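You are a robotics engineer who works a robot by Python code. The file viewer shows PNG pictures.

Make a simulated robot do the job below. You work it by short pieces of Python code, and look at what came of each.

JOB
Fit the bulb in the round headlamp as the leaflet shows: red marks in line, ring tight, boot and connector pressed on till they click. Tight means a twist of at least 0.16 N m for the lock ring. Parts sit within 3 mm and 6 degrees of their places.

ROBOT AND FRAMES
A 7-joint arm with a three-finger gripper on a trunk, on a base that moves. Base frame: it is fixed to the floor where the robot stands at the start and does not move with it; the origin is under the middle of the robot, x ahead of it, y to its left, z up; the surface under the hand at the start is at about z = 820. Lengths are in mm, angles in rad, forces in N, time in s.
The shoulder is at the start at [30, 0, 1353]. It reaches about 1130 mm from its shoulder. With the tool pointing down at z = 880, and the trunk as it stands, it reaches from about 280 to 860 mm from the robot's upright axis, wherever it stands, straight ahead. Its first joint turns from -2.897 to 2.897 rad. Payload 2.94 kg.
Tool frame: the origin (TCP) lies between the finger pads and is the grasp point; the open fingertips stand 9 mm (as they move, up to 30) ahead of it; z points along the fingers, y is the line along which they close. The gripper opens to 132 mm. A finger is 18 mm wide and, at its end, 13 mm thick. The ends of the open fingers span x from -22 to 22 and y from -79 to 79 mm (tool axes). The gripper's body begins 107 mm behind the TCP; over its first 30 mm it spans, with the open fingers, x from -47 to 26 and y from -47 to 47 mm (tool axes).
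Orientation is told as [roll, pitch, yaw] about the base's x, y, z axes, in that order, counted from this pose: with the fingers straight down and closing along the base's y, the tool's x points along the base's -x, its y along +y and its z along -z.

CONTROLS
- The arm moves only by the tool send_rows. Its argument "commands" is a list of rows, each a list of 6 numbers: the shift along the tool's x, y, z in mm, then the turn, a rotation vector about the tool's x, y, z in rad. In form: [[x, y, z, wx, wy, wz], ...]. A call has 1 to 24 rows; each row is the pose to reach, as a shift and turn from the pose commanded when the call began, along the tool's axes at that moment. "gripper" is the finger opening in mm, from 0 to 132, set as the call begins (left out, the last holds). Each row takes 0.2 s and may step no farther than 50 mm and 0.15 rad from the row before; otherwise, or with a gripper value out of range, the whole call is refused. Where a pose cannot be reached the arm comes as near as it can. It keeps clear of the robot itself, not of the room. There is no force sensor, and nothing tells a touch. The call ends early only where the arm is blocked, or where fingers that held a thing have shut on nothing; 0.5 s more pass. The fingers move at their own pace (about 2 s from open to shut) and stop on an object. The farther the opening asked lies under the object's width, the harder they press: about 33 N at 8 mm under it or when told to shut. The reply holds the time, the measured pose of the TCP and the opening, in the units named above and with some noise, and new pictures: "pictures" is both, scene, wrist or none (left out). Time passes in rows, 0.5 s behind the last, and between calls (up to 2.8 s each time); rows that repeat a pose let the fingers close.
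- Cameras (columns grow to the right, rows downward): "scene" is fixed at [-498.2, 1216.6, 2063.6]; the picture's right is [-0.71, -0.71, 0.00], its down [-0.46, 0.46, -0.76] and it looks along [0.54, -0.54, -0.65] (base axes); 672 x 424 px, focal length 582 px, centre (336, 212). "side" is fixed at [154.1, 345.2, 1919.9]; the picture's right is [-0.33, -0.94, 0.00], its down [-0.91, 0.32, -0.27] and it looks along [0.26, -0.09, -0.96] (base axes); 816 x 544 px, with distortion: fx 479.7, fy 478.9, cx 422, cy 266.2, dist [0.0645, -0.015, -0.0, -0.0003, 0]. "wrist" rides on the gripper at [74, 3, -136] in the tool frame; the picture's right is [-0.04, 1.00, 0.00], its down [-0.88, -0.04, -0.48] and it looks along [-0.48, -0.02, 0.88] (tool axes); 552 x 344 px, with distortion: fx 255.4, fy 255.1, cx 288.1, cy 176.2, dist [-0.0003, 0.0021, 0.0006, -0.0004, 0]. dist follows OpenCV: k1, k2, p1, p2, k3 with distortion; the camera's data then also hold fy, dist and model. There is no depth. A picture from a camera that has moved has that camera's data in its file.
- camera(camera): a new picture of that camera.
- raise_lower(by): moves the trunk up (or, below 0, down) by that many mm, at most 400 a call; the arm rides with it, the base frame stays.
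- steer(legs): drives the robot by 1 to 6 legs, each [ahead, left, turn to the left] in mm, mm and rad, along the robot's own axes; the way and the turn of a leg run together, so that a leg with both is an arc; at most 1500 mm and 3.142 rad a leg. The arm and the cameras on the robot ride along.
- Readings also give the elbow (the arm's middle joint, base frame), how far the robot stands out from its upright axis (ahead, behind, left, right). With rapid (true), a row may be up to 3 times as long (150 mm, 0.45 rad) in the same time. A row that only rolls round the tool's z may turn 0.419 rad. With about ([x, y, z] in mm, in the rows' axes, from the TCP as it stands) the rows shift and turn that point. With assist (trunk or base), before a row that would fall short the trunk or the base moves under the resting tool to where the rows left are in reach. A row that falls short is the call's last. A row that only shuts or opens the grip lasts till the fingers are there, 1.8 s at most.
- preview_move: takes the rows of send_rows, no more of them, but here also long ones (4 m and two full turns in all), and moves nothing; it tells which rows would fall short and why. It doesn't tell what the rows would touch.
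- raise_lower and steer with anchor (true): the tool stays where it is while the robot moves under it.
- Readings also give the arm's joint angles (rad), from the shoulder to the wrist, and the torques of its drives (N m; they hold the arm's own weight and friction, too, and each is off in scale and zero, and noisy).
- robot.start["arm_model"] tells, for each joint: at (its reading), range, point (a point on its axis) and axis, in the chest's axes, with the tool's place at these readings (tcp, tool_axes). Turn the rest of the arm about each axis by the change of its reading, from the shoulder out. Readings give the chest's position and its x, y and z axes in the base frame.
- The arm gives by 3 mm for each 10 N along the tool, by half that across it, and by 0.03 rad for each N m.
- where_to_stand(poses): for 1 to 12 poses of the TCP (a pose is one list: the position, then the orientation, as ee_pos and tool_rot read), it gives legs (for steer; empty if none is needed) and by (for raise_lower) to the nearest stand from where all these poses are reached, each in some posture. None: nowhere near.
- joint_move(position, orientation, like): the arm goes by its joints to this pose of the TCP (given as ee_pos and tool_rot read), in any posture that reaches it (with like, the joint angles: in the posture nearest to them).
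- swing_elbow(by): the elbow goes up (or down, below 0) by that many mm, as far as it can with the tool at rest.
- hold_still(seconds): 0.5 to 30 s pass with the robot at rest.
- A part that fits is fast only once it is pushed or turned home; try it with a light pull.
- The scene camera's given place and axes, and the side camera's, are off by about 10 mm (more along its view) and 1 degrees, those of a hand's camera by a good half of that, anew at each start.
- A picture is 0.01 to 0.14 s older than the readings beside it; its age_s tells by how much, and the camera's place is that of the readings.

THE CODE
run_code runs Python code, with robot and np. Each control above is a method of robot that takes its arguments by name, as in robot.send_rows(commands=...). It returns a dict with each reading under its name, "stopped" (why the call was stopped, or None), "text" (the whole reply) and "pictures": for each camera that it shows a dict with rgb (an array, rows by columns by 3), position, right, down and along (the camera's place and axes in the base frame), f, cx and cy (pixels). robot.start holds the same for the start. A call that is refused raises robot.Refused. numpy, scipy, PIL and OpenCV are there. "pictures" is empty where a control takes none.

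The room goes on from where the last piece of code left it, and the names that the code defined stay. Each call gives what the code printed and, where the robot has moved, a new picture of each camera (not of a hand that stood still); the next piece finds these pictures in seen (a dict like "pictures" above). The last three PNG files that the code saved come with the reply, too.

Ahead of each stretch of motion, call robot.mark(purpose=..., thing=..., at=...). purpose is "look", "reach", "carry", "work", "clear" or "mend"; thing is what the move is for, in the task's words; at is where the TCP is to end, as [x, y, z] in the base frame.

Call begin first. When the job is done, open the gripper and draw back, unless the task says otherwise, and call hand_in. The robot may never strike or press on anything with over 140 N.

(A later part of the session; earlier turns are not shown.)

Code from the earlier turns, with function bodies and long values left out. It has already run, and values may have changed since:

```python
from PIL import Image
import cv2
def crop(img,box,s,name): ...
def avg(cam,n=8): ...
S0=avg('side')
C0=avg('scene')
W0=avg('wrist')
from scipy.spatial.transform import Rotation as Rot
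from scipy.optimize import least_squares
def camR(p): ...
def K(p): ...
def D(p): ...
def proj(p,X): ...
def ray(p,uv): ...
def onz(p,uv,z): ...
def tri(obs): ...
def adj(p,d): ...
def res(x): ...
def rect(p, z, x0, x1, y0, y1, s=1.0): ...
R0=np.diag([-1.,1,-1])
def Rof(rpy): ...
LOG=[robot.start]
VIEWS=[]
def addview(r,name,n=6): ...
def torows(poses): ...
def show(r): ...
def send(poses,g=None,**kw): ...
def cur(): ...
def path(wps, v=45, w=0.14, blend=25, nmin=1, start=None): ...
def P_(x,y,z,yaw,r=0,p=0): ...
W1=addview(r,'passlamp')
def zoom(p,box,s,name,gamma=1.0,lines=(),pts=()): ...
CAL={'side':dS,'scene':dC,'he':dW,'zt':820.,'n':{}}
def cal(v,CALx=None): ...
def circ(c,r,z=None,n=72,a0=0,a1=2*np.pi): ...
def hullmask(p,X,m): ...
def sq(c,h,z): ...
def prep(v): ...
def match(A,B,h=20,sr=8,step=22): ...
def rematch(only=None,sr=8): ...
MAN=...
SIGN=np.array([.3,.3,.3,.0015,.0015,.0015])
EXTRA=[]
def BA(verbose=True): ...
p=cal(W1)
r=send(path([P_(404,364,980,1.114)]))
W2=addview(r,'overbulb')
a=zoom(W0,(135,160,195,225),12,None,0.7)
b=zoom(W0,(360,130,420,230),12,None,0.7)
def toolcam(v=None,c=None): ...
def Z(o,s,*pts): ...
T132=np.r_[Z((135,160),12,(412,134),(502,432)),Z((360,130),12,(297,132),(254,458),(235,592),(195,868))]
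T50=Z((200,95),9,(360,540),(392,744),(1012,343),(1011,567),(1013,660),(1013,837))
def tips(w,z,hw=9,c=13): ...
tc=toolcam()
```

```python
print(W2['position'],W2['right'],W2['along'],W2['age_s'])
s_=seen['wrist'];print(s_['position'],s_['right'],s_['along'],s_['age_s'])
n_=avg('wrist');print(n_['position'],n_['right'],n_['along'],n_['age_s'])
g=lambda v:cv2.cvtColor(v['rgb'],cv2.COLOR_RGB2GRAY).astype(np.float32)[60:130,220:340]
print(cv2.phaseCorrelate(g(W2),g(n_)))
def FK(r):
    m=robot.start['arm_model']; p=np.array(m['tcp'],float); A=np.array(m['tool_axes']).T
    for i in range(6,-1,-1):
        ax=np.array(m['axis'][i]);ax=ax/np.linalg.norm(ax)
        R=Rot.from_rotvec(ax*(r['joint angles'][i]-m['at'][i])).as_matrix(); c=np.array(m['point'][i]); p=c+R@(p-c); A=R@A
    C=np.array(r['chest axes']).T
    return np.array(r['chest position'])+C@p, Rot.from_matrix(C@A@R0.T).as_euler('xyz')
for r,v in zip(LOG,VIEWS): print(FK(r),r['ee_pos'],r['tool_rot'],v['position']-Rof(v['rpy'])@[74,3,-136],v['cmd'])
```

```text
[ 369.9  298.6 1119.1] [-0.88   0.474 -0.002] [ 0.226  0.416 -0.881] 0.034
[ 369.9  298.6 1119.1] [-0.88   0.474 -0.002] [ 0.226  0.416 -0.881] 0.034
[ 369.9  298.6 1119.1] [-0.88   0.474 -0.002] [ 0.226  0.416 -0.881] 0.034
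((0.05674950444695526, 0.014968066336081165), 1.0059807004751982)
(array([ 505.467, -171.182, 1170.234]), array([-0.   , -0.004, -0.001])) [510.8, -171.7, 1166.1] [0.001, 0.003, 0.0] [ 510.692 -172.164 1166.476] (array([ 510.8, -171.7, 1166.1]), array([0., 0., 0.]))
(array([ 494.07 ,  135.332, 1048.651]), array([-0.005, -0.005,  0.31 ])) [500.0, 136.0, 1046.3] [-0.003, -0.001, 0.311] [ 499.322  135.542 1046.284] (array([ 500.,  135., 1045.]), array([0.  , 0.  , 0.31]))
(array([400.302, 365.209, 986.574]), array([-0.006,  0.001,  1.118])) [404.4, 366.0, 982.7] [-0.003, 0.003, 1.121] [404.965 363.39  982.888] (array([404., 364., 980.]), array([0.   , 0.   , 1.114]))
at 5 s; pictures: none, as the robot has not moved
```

```python
def tipfit(tc,T,w):
    def wd(z): X=onz(tc,T,z); return X[2:,1].mean()-X[:2,1].mean()
    z=(w-wd(0))/(wd(30)-wd(0))*30
    return z,onz(tc,T,z)
def fing(c):
    tc=toolcam(c=c); r=[]
    for T,w in((T132,132.3),(T50,50.2)):
        z,X=tipfit(tc,T,w)
        r+=[X[[0,1,3,4],0].mean()/0.6,(X[2:,1].mean()+X[:2,1].mean())/2/0.4,(X[:2,0].mean()-X[3:5,0].mean())/0.3]
        if w>100: r.append((z-9)/1.0)
    return np.array(r)
EXTRA[:]=[fing]; SIGN[:]=[.6,.6,.6,.0015,.0015,.0015]
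BA(); tc=toolcam(); print(tc['position'],tipfit(tc,T132,132.3),tipfit(tc,T50,50.2))
def fitcirc(obs,c0,r0,fixz=None,fixr=None):
    def f(x):
        z=x[2] if fixz is None else fixz; r=x[3] if fixr is None else fixr
        return np.concatenate([np.linalg.norm(np.atleast_2d(onz(p,uv,z))[:,:2]-x[:2],axis=1)-r for p,uv in obs])
    s=least_squares(f,np.r_[c0,r0],loss='soft_l1',f_scale=.4); x=s.x.copy()
    if fixz is not None:x[2]=fixz
    if fixr is not None:x[3]=fixr
    return x,np.sqrt((f(s.x)**2).mean()).round(2)
p1,p2=cal(W1),cal(W2)
o1=((420,35),10);o2=((200,95),9)
print('holder top',fitcirc([(p1,Z(*o1,(510,600),(560,450),(650,350),(770,277),(880,258),(1000,320),(1032,410),(660,772),(570,740),(800,738))),(p2,Z(*o2,(720,108),(560,170),(463,330),(490,480),(580,575),(880,165),(977,330),(950,480)))],[404,370,881],28))
print('flange',fitcirc([(p1,Z(*o1,(619,580),(650,485),(800,372),(860,358),(930,385),(965,440),(640,660),(790,688))),(p2,Z(*o2,(550,370),(570,290),(640,228),(800,232),(865,290),(891,375),(870,455),(570,445)))],[404,370,881],18))
print('basetop',fitcirc([(p1,Z(*o1,(885,590),(920,520),(1000,470),(1088,560),(900,655),(935,678))),(p2,Z(*o2,(717,371),(650,398),(790,405),(655,540),(775,545)))],[404,370,915],10))
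print('prong',tri([(p1,Z(*o1,(1075,685))[0]),(p2,Z(*o2,(674,597))[0])]),tri([(p1,Z(*o1,(1143,630))[0]),(p2,Z(*o2,(754,599))[0])]))
print('small tabs',onz(p2,Z(*o2,(578,502),(850,513)),883))
```

```text
boltA [487.551  28.403 834.379] 0.31
boltB [418.667 235.054 834.463] 0.32
redtip [532.037 157.951 936.401] 0.21
boltC [626.337 303.437 832.954] 0.08
tab [394.459 350.923 881.753] 0.16
h1 [455.006 343.908 824.373] 0.04
h2 [355.101 392.581 827.054] 0.1
he [ 5.222 -2.99   0.128] [10.448 18.556 10.098] sd [0.375 0.643 0.828] [1.739 1.493 1.294] zt 818.3394497209746 1.2186606609559794
   start [-0.139  0.344  0.147] [ 0.98  -0.112 -0.431]
   passlamp [ 0.27  -0.322 -0.095] [-0.489  0.31   0.682]
   overbulb [-0.11  -0.039 -0.01 ] [ 0.084  0.055 -0.436]
[  77.338    7.55  -134.645] (np.float64(8.79309042249725), array([[  9.117, -66.209,   8.793],
       [ -9.142, -66.058,   8.793],
       [ 22.107,  66.077,   8.793],
       [  3.991,  66.222,   8.793],
       [ -4.047,  66.215,   8.793],
       [-21.836,  66.151,   8.793]])) (np.float64(29.50062765291685), array([[  9.005, -25.267,  29.501],
       [ -8.884, -25.039,  29.501],
       [ 22.251,  25.011,  29.501],
       [  4.055,  24.945,  29.501],
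       [ -4.052,  25.108,  29.501],
       [-20.446,  25.124,  29.501]]))
holder top (array([405.058, 368.6  , 878.789,  28.118]), np.float64(0.41))
flange (array([405.093, 368.225, 882.731,  18.335]), np.float64(0.23))
basetop (array([404.8  , 368.034, 909.695,   9.977]), np.float64(0.41))
prong (array([412.461, 373.112, 921.891]), [array([-0. , -0.1]), array([-0.1,  0.1])]) (array([406.124, 377.252, 920.753]), [array([0., 0.]), array([ 0., -0.])])
small tabs [[425.481 372.847 883.   ]
 [400.015 388.33  883.   ]]
at 5 s; pictures: none, as the robot has not moved
```

```python
p0=cal(W0);ps_=cal(S0)
zoom(W0,(485,100,545,150),18,'a.png',0.5)
zoom(W1,(262,155,322,220),16,'b.png',0.5)
```

```text
at 5 s; pictures: a.png, b.png
```

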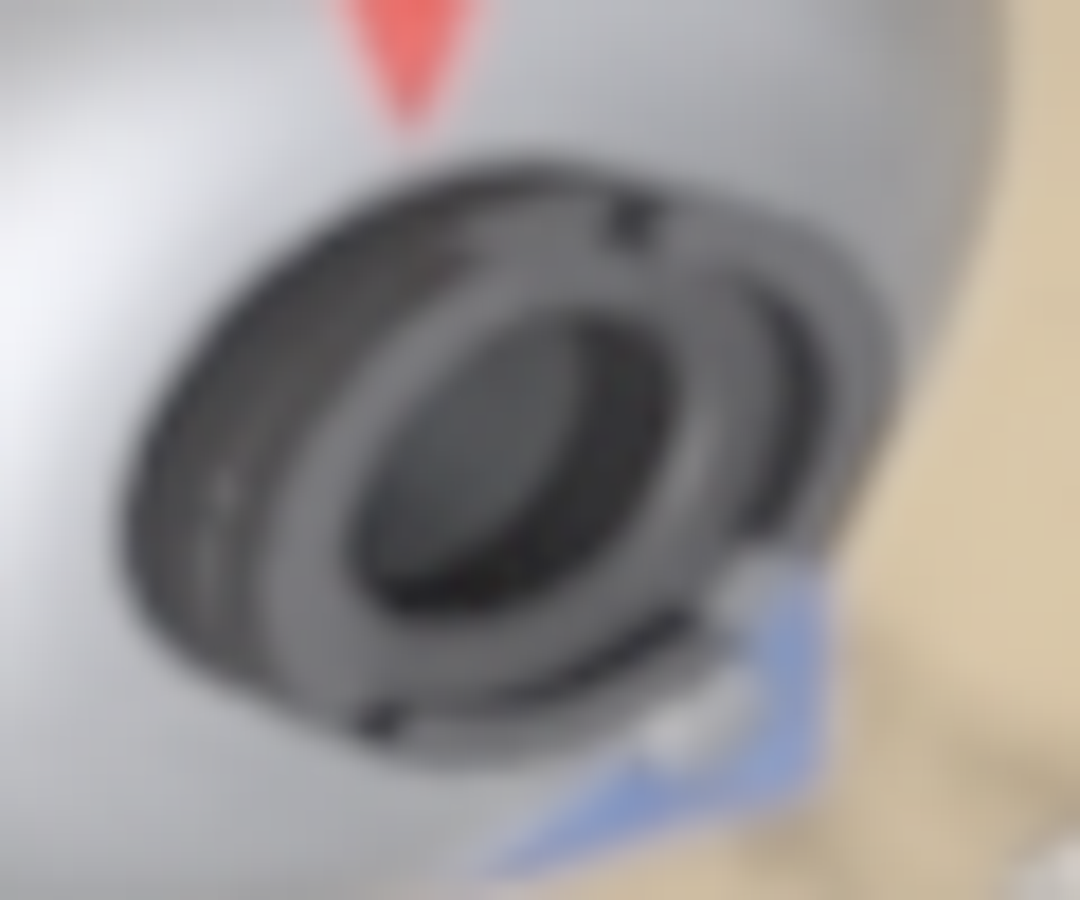

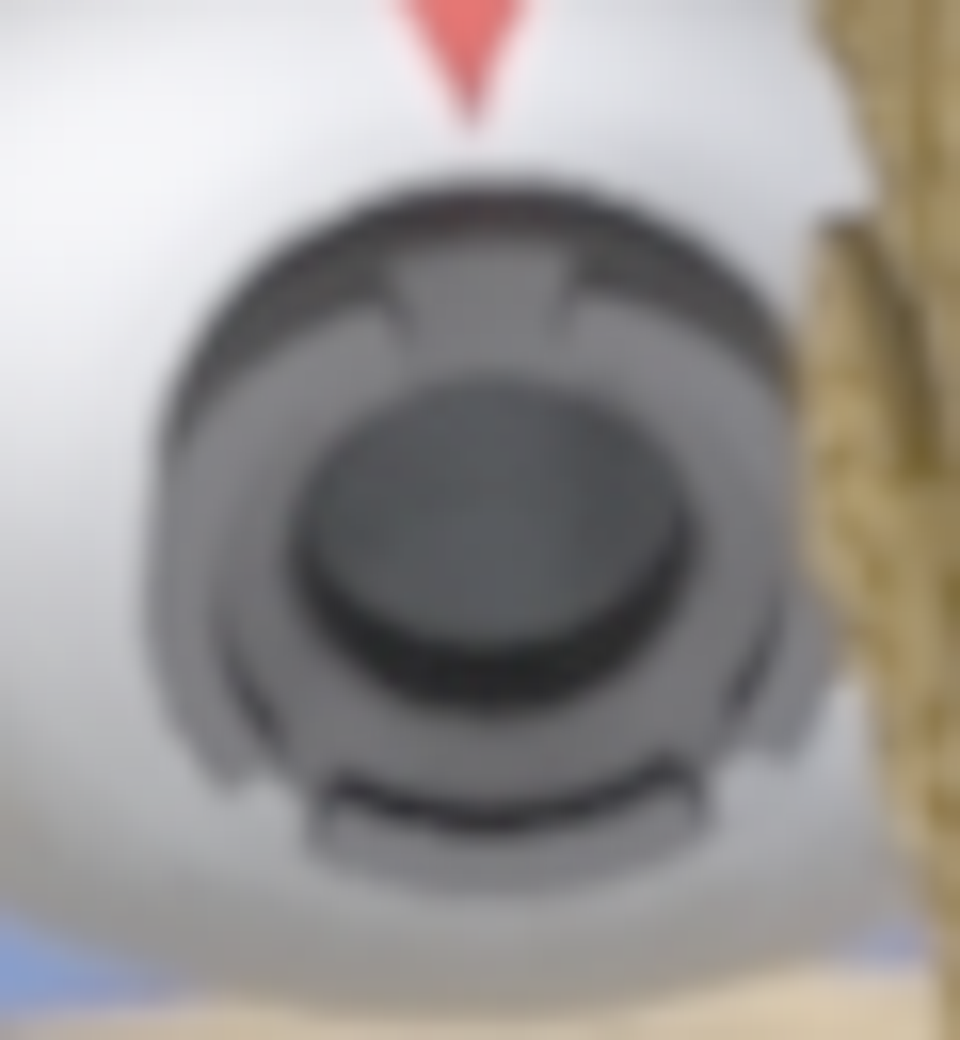

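```python
oa=((485,100),18);ob=((262,155),16)
SH=[(W0,Z(*oa,(343,545),(380,605),(450,622),(560,585),(650,490),(682,400),(650,330),(580,308),(490,345),(400,435))),(W1,Z(*ob,(490,372),(370,410),(305,485),(287,560),(320,640),(400,700),(495,718),(600,690),(675,615),(698,540),(670,460),(590,395)))]
SR=[(W0,Z(*oa,(255,590),(300,430),(400,305),(470,772),(580,740),(895,370),(850,255),(850,520))),(W1,Z(*ob,(143,600),(175,470),(270,355),(360,305),(620,295),(720,345),(785,420),(175,730),(500,897),(380,882),(640,872),(830,660)))]
def sockfit():
    a=fitcirc([(cal(v),u) for v,u in SH],[557,166,945],14); b=fitcirc([(cal(v),u) for v,u in SR],[557,166,950],23); print('hole',a,'rim',b); return a[0],b[0]
a,b=sockfit()
print('notch floor',onz(p1,Z(*ob,(385,252),(585,243)),a[2]),'notch top',onz(p1,Z(*ob,(385,298),(578,290),(408,352),(555,345)),b[2]))
print('far seg',onz(p1,Z(*ob,(305,850),(715,830),(335,805),(680,785)),b[2]), onz(p1,Z(*ob,(232,797),(785,768)),b[2]))
print('inner rim',onz(p1,Z(*ob,(495,838)),b[2])-b[:3],onz(p1,Z(*ob,(495,800)),a[2])-a[:3])
zoom(W1,(262,155,322,220),16,'b.png',0.5)
L=[circ(a,a[3]),circ(b,b[3]),circ(b,19.3),circ(b,b[3],936.5)]
zoom(p1,(262,155,322,220),16,'b.png',0.5,L);zoom(p0,(485,100,545,150),18,'a.png',0.5,L)
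```

```text
hole (array([556.099, 165.801, 947.539,  13.138]), np.float64(0.75)) rim (array([556.547, 166.152, 953.011,  23.525]), np.float64(0.5))
notch floor [[536.44  153.145 947.539]
 [532.559 165.313 947.539]] notch top [[536.921 153.212 953.011]
 [533.288 164.76  953.011]
 [540.258 155.617 953.011]
 [537.408 164.457 953.011]]
far seg [[578.779 158.931 953.011]
 [570.238 185.251 953.011]
 [574.734 159.954 953.011]
 [567.347 181.895 953.011]] [[575.848 153.122 953.011]
 [564.265 188.298 953.011]]
inner rim [18.059  4.918  0.   ] [19.086  5.631  0.   ]
at 5 s; pictures: b.png, a.png
```

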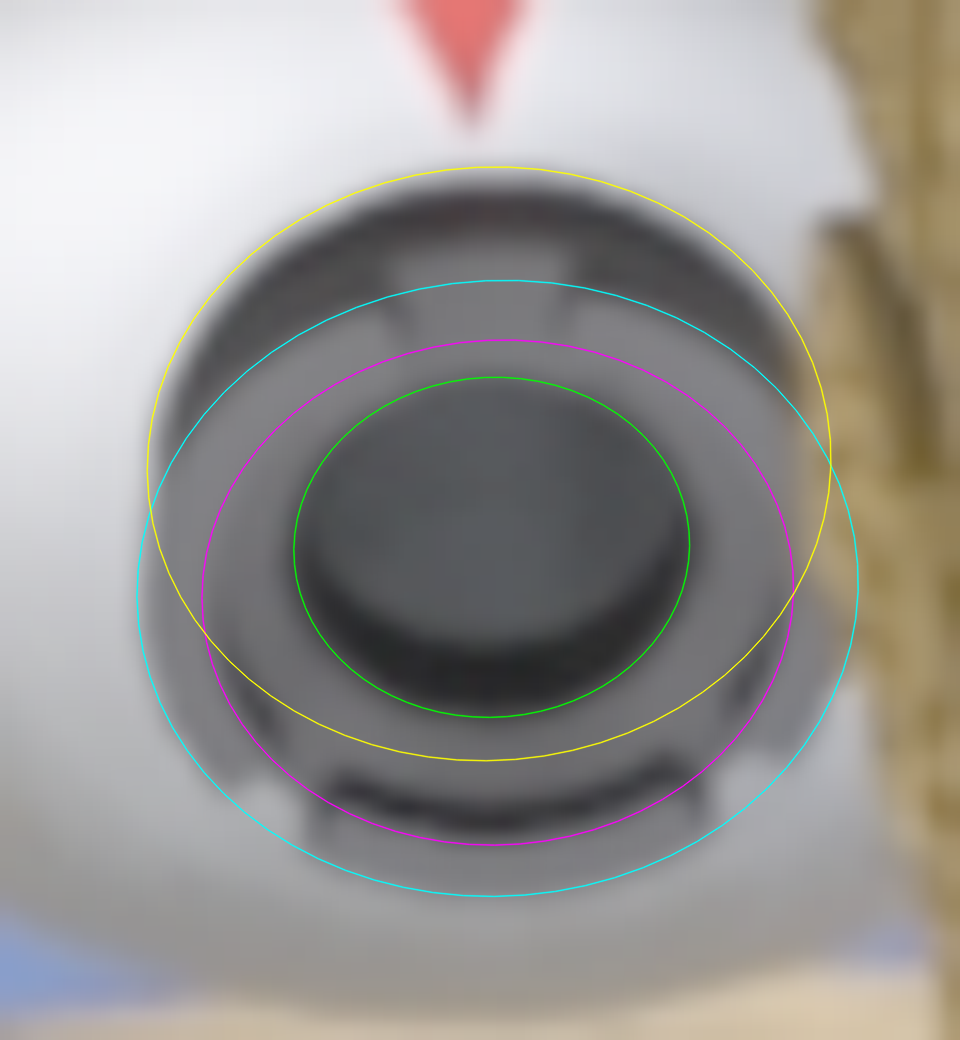

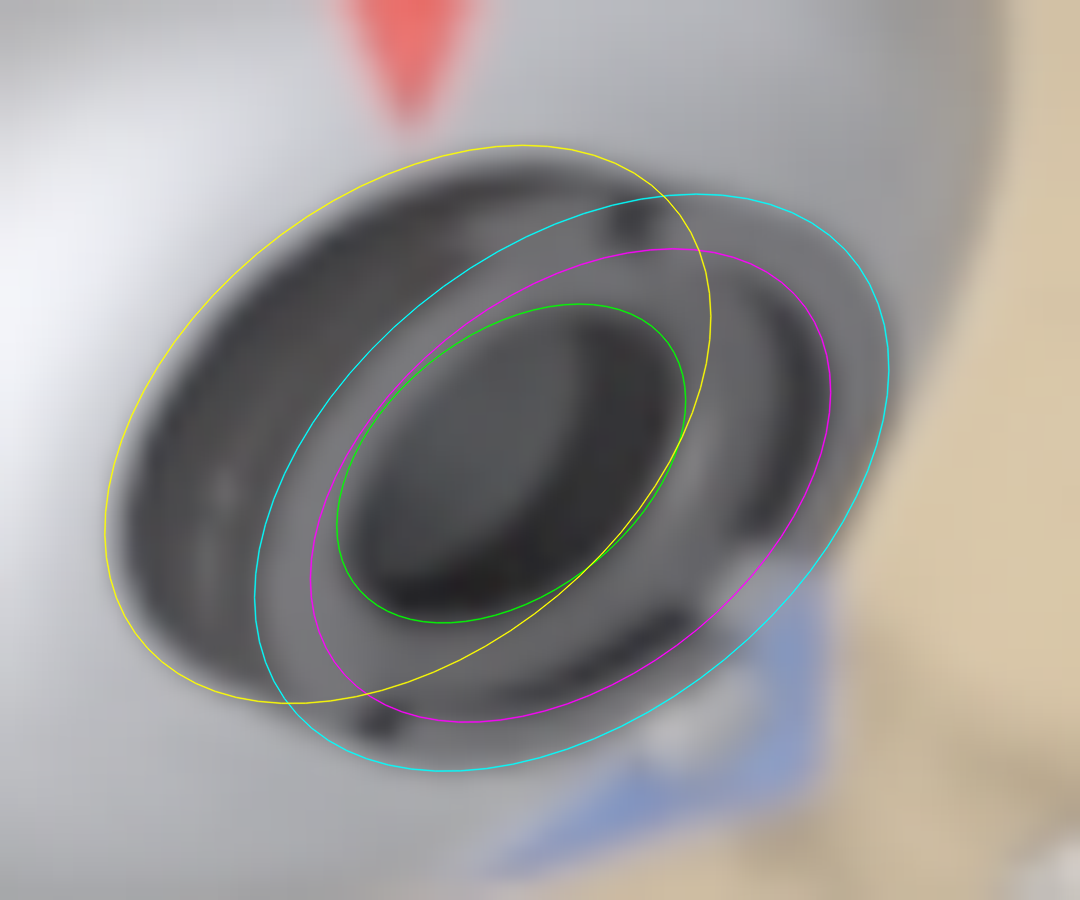

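```python
def truepose(v):
    p=cal(v); tc=toolcam(); R=camR(p)@camR(tc).T
    return p['position']-R@tc['position'],Rot.from_matrix(R@R0.T).as_euler('xyz')
robot.mark(purpose='reach',thing='bulb',at=[405,368.3,919.5])
r=send(path([P_(404.6,368.3,955,1.025),P_(404.6,368.3,917.5,1.025)],v=22,blend=10),g=36)
W3=addview(r,'atbulb')
rematch(['atbulb']);BA(2);print(truepose(W3))
zoom(cal(W3),(200,95,360,235),9,'a.png',1,[circ([405,368.3,882],18.3),circ([405,368.3,909.7],10)])
```

```text
t 6.4 stopped None | ee [403.6, 368.1, 918.3] [-0.001, 0.007, 1.024] w 36.3 | err [-1.  -0.2  0.8] [-0.001  0.007 -0.001]
   q [-0.78, 0.572, 0.691, 1.55, -0.007, 0.328, -0.237] tau [0.28, -32.29, -22.15, -7.47, -0.17, -0.23, 0.09] chest [5.8, 5.3, 1351.4]
code4:27: RuntimeWarning: overflow encountered in cast
  uv=(proj(p,P3)-0.5).astype(np.float32)
('side', 'scene') 67 0.14
('side', 'start') 38 0.1
('side', 'passlamp') 41 0.1
('scene', 'start') 26 0.18
('scene', 'passlamp') 35 0.18
('start', 'passlamp') 29 0.1
('side', 'overbulb') 11 0.12
('scene', 'overbulb') 10 0.1
('passlamp', 'overbulb') 4 0.09
('side', 'atbulb') 5 0.21
('scene', 'atbulb') 5 0.25
boltA [487.279  28.261 834.442] 0.31
boltB [418.448 234.884 834.53 ] 0.32
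redtip [531.761 157.77  936.459] 0.21
boltC [626.104 303.252 832.998] 0.09
tab [394.245 350.719 881.82 ] 0.15
h1 [454.783 343.7   824.486] 0.04
h2 [354.91  392.354 827.179] 0.1
he [ 5.08  -3.336 -0.023] [10.2   18.628 10.232] sd [0.368 0.637 0.828] [1.699 1.454 1.267] zt 818.4131908657043 1.2093407052062954
   start [-0.148  0.333  0.129] [ 0.929 -0.053 -0.518]
   passlamp [ 0.284 -0.303 -0.073] [-0.529  0.333  0.671]
   overbulb [-0.246  0.079  0.021] [ 0.151  0.089 -0.319]
   atbulb [ 0.133 -0.125 -0.038] [ 0.071 -0.013 -0.017]
(array([404.002, 369.086, 918.278]), array([-0.001,  0.008,  1.024]))
at 6 s; pictures: scene, wrist, side, a.png
```

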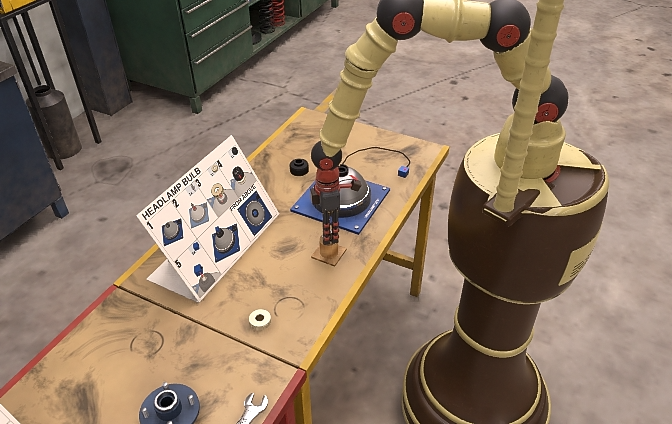

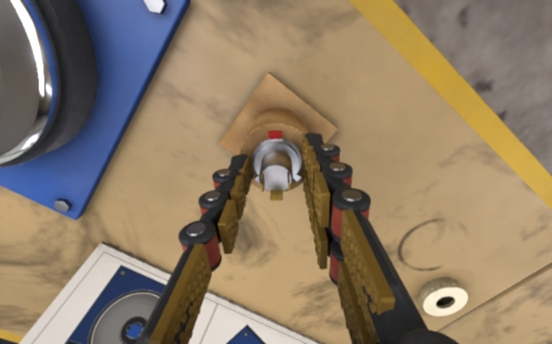

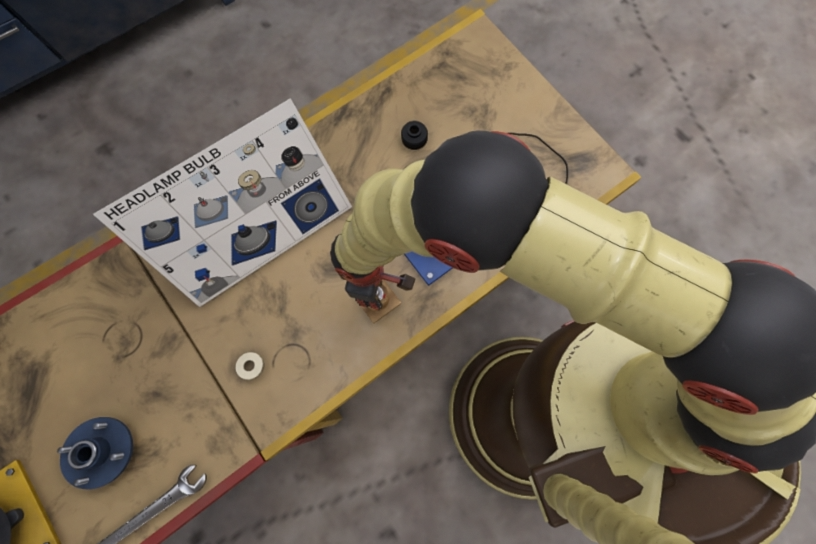

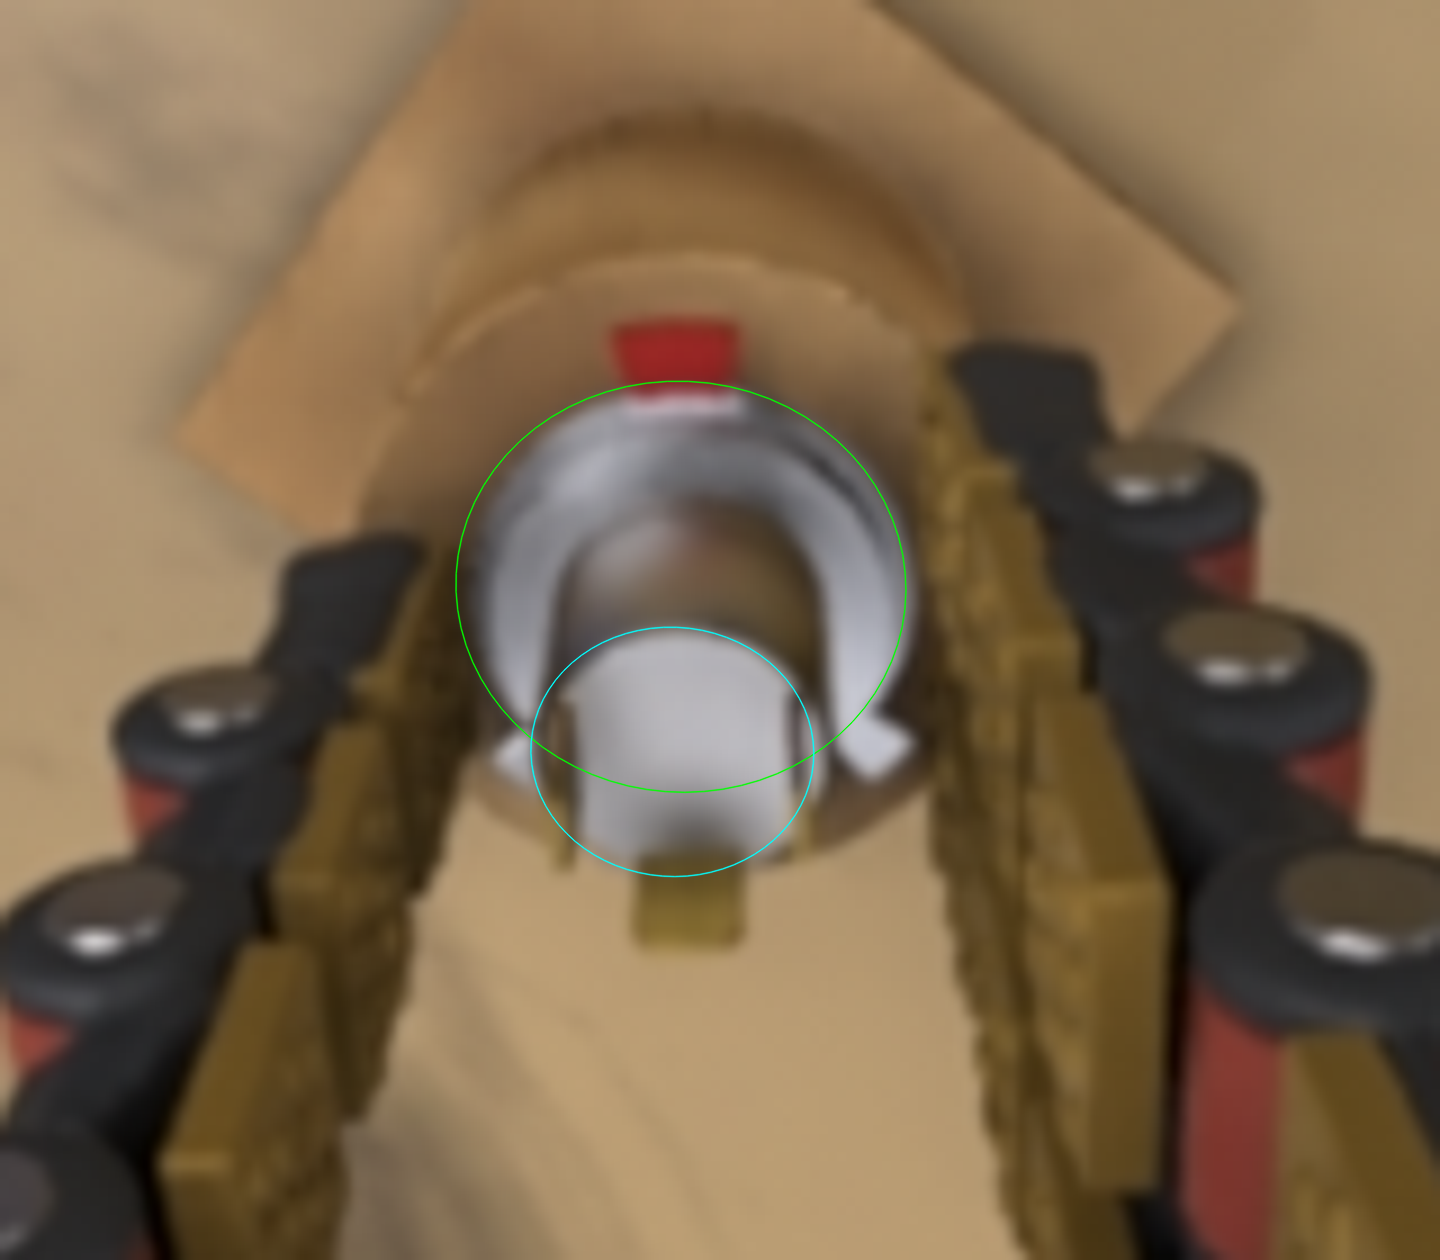

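```python
r=send([cur()],g=12)
W4=addview(r,'gripbulb'); W4['held']=26
tc=toolcam(W4)
zoom(tc,(220,115,340,225),11,'a.png',1,[circ([0,0.8,36.3],17.8),circ([0,0.8,8.6],10)])
print(W4['position'],W3['position'])
```

```text
t 7.5 stopped None | ee [403.1, 367.6, 918.5] [-0.004, 0.002, 1.024] w 21.6 | err [-1.5 -0.7  1. ] [-0.004  0.002 -0.001]
   q [-0.78, 0.567, 0.695, 1.555, -0.009, 0.318, -0.237] tau [0.49, -31.69, -22.49, -7.72, -0.21, -0.24, 0.16] chest [5.6, 5.1, 1351.4]
[ 361.8  306.4 1055. ] [ 363.5  307.7 1055.1]
at 8 s; pictures: scene, wrist, side, a.png
```

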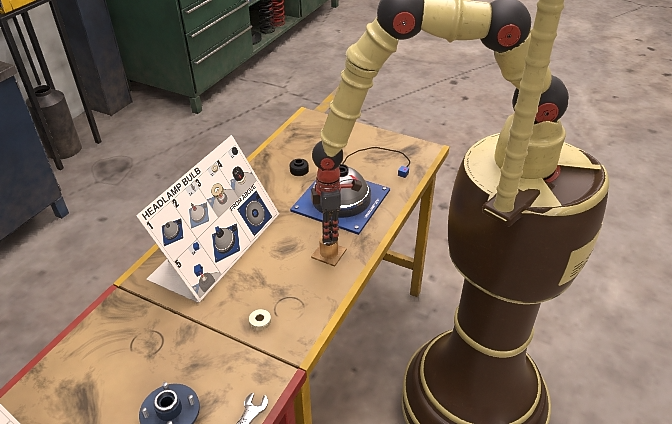

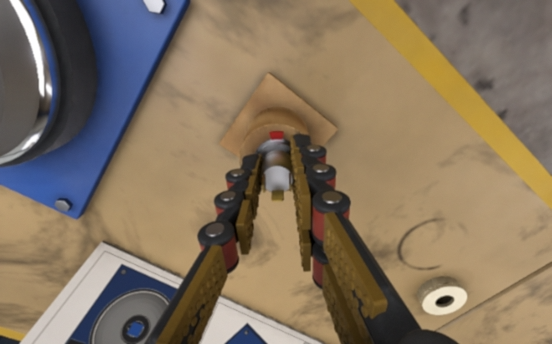

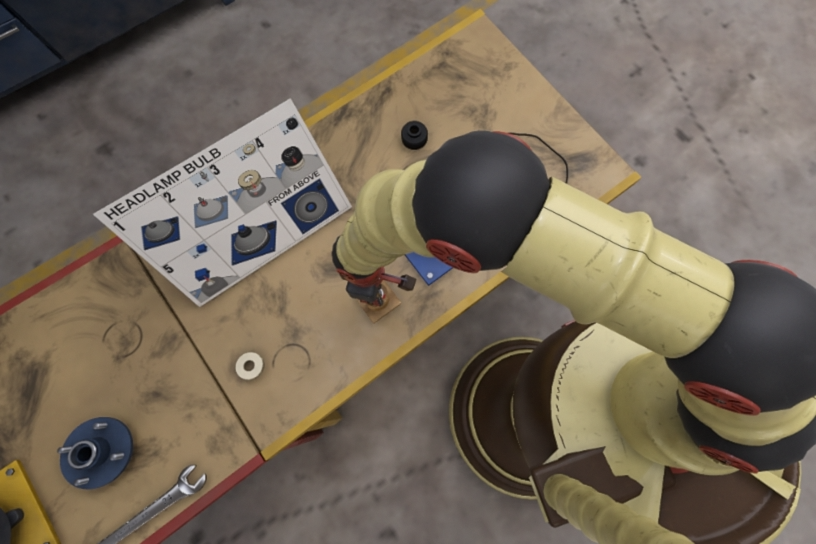

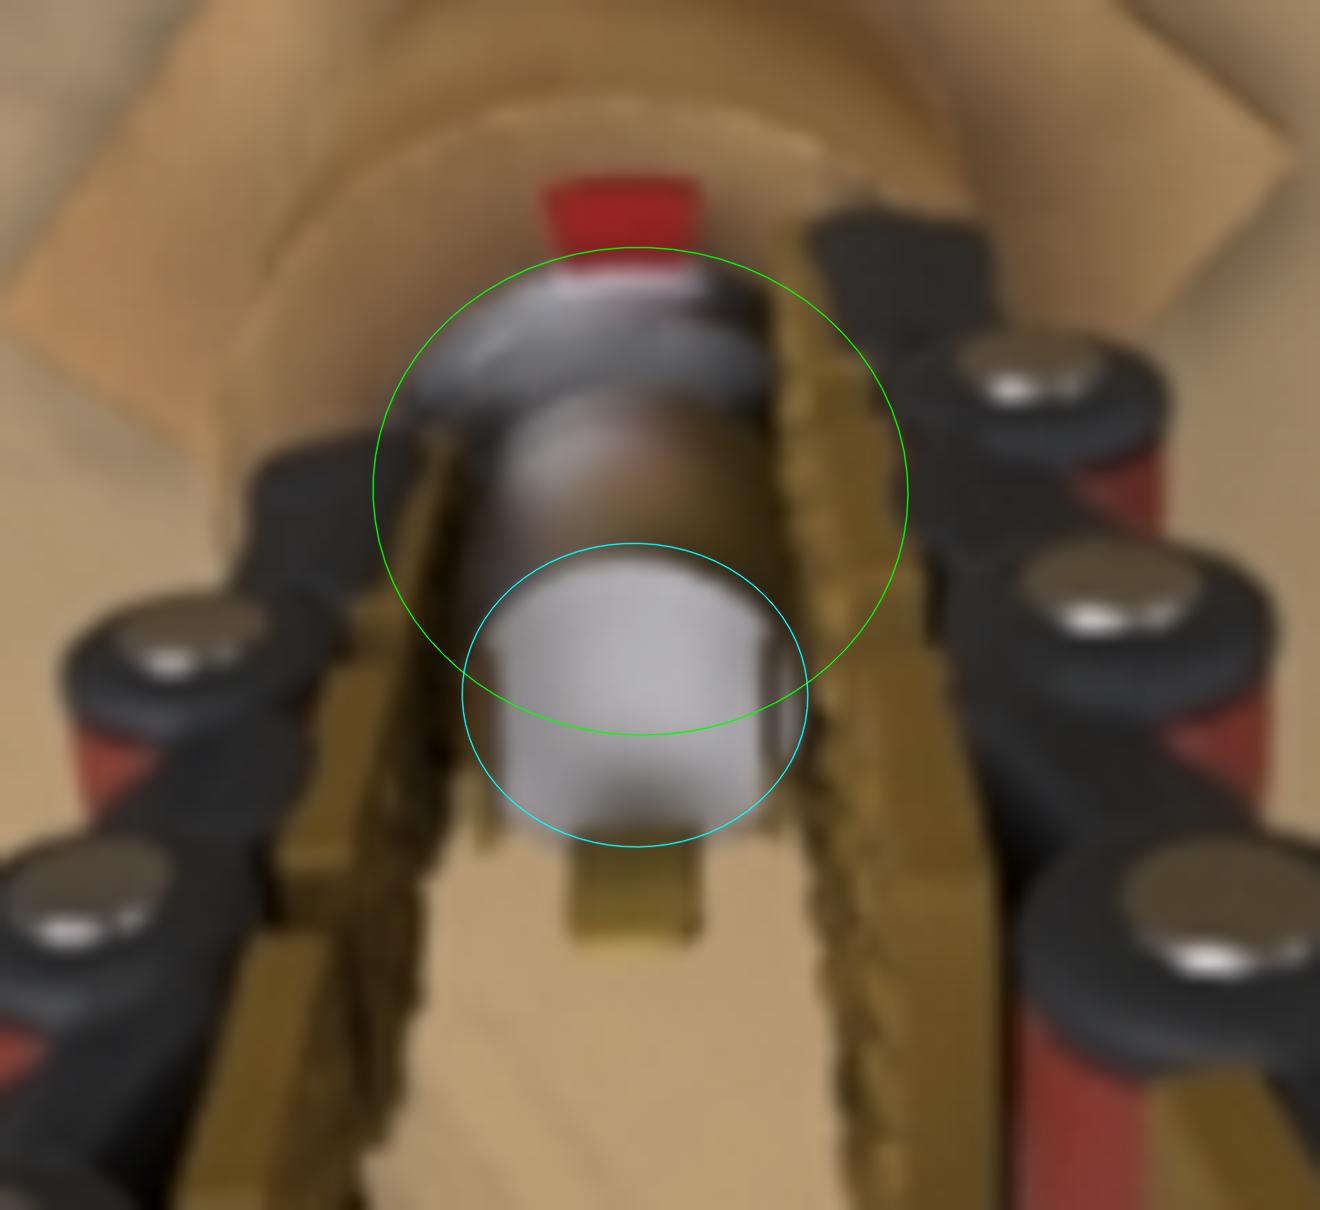

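```python
robot.mark(purpose='carry',thing='bulb',at=[556.5,165.5,986])
ps=path([P_(404.6,368.3,1030,1.025),P_(480,267,1062,0.68),P_(556.4,165.2,1056,0.319)],v=36,blend=45)
print(np.array(ps))
r=send(ps)
W5=addview(r,'oversock'); W5['held']=26
C5=avg('scene',4)
for v in VIEWS:
    R=Rof(v['rpy']); print(R.T@(v['position']-v['ee']), Rot.from_matrix(R.T@camR(v)).as_rotvec()*1000)
tc=toolcam(W5)
zoom(tc,(220,95,340,215),10,'a.png',.7)
zoom(C5,(315,115,375,190),14,'b.png',0.7)
```

```text
[[ 404.6    368.3    931.238    0.       0.       1.025]
 [ 404.6    368.3    958.714    0.       0.       1.025]
 [ 404.831  367.99   993.047    0.       0.       1.024]
 [ 412.49   357.699 1024.249    0.       0.       0.989]
 [ 430.128  334.003 1040.818    0.       0.       0.908]
 [ 450.004  307.3   1049.27     0.       0.       0.817]
 [ 470.056  280.388 1056.496    0.       0.       0.725]
 [ 490.503  253.032 1059.939    0.       0.       0.63 ]
 [ 511.096  225.566 1059.558    0.       0.       0.533]
 [ 531.689  198.127 1057.941    0.       0.       0.436]
 [ 548.163  176.176 1056.647    0.       0.       0.358]
 [ 556.4    165.2   1056.       0.       0.       0.319]]
t 10.4 stopped None | ee [555.6, 167.4, 1057.7] [-0.002, -0.001, 0.321] w 21.6 | err [-0.8  2.2  1.7] [-0.002 -0.001  0.002]
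   q [-0.307, 0.37, 0.588, 1.62, -0.002, 0.559, -0.012] tau [0.93, -29.63, -24.73, -11.0, -0.07, -0.23, 0.11] chest [5.4, 4.1, 1351.7]
[  74.109    2.536 -136.376] [-383.606 -400.087 1576.539]
[  74.785    2.771 -135.984] [-383.053 -399.732 1578.501]
[  76.105    1.356 -136.177] [-383.276 -398.794 1579.228]
[  73.399    2.712 -136.292] [-382.157 -398.912 1577.727]
[  74.024    2.912 -136.365] [-384.578 -401.273 1576.195]
[  73.199    1.666 -135.377] [-381.716 -398.145 1578.773]
at 10 s; pictures: scene, wrist, side, a.png, b.png
```

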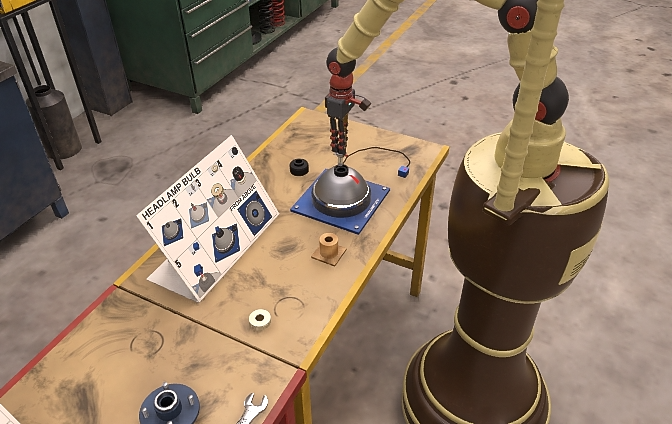

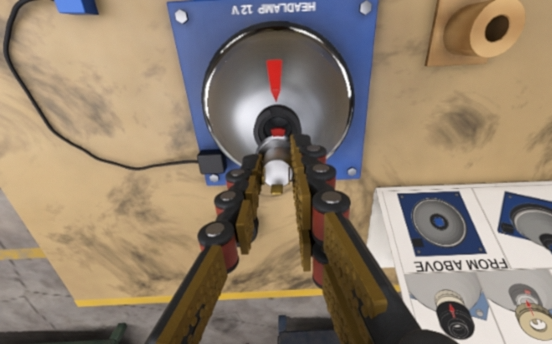

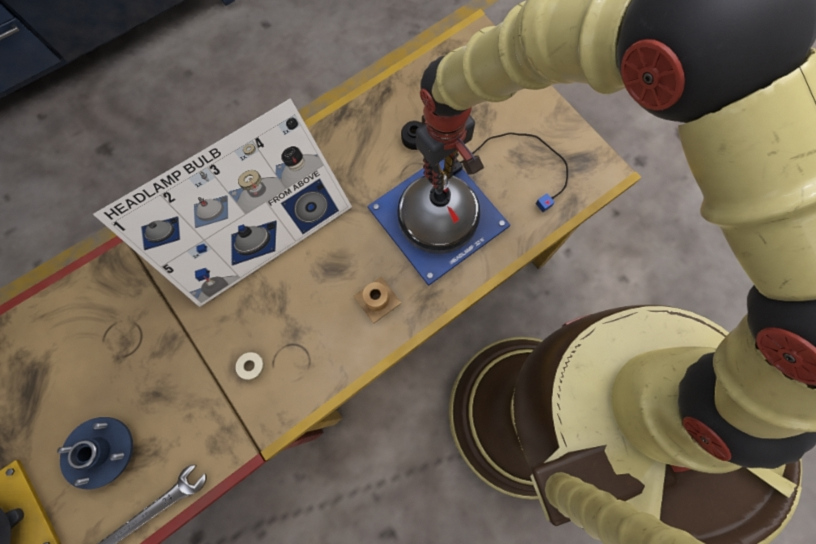

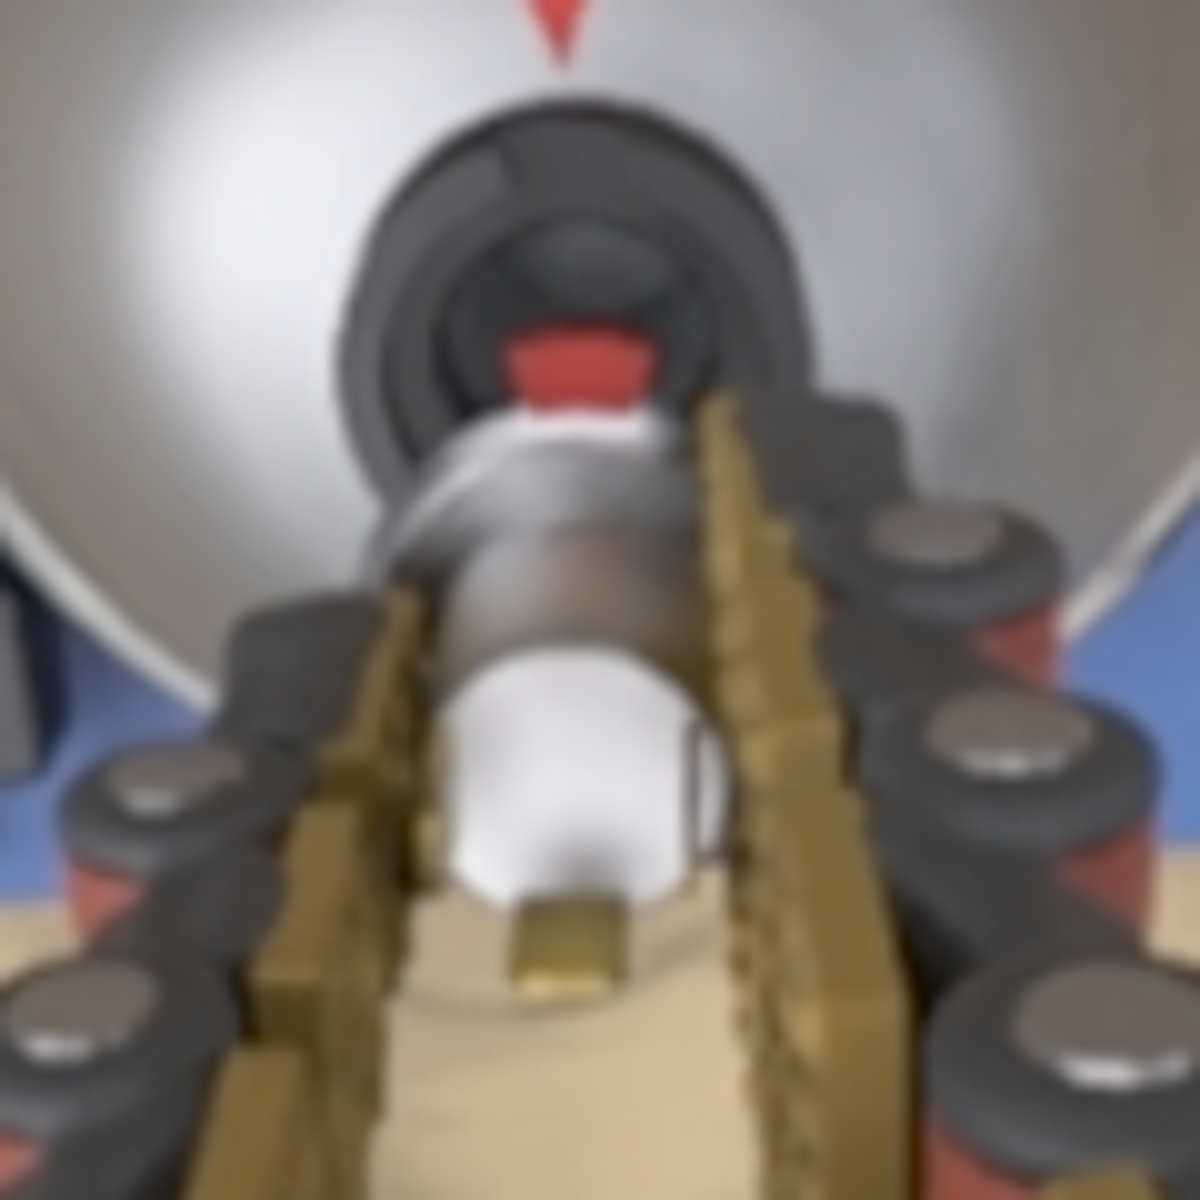

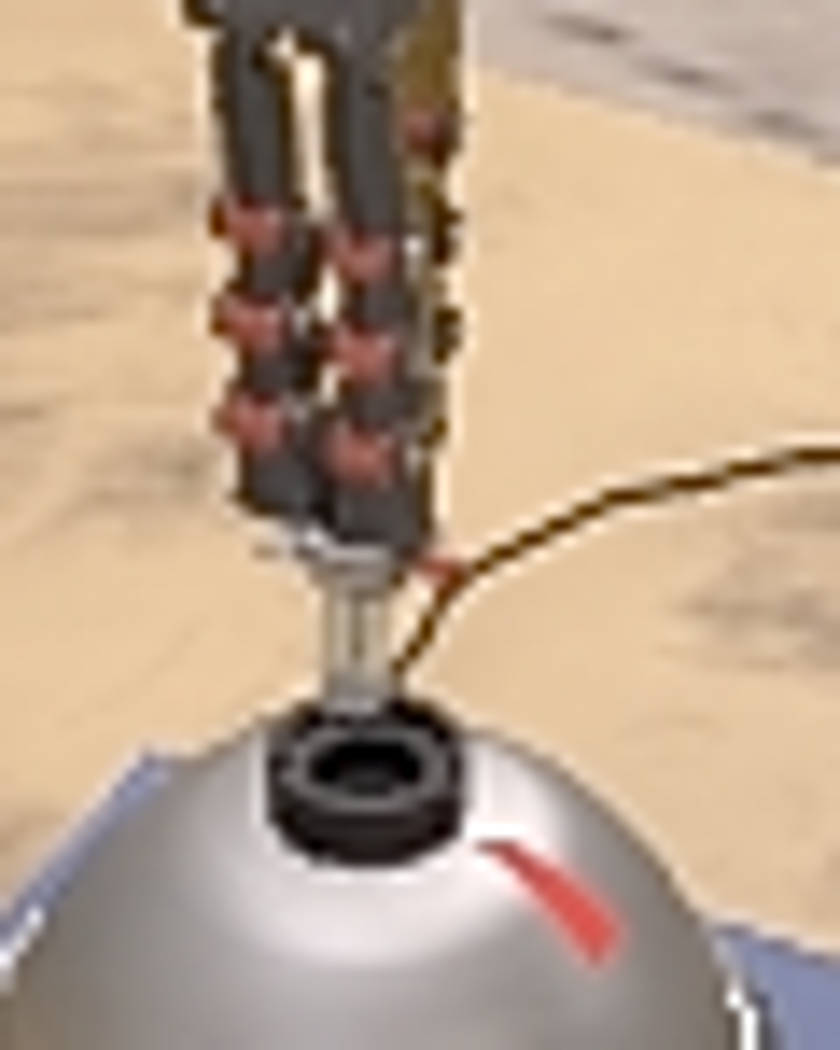

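```python
W5b=avg('wrist',8); print(W5b['position'],W5['position'])
bx=(245,120,315,210)
a=zoom(W4,bx,10,None,.7);b=zoom(W5,bx,10,None,.7);c=zoom(W5b,bx,10,None,.7)
Image.fromarray(np.hstack([a,b,c])).save('a.png')
zoom(W5,(160,0,400,200),6,'b.png')
zoom(W3,(40,0,200,230),6,'c.png')
```

```text
[ 485.4  146.1 1193. ] [ 485.4  146.1 1193. ]
at 10 s; pictures: b.png, c.png
```

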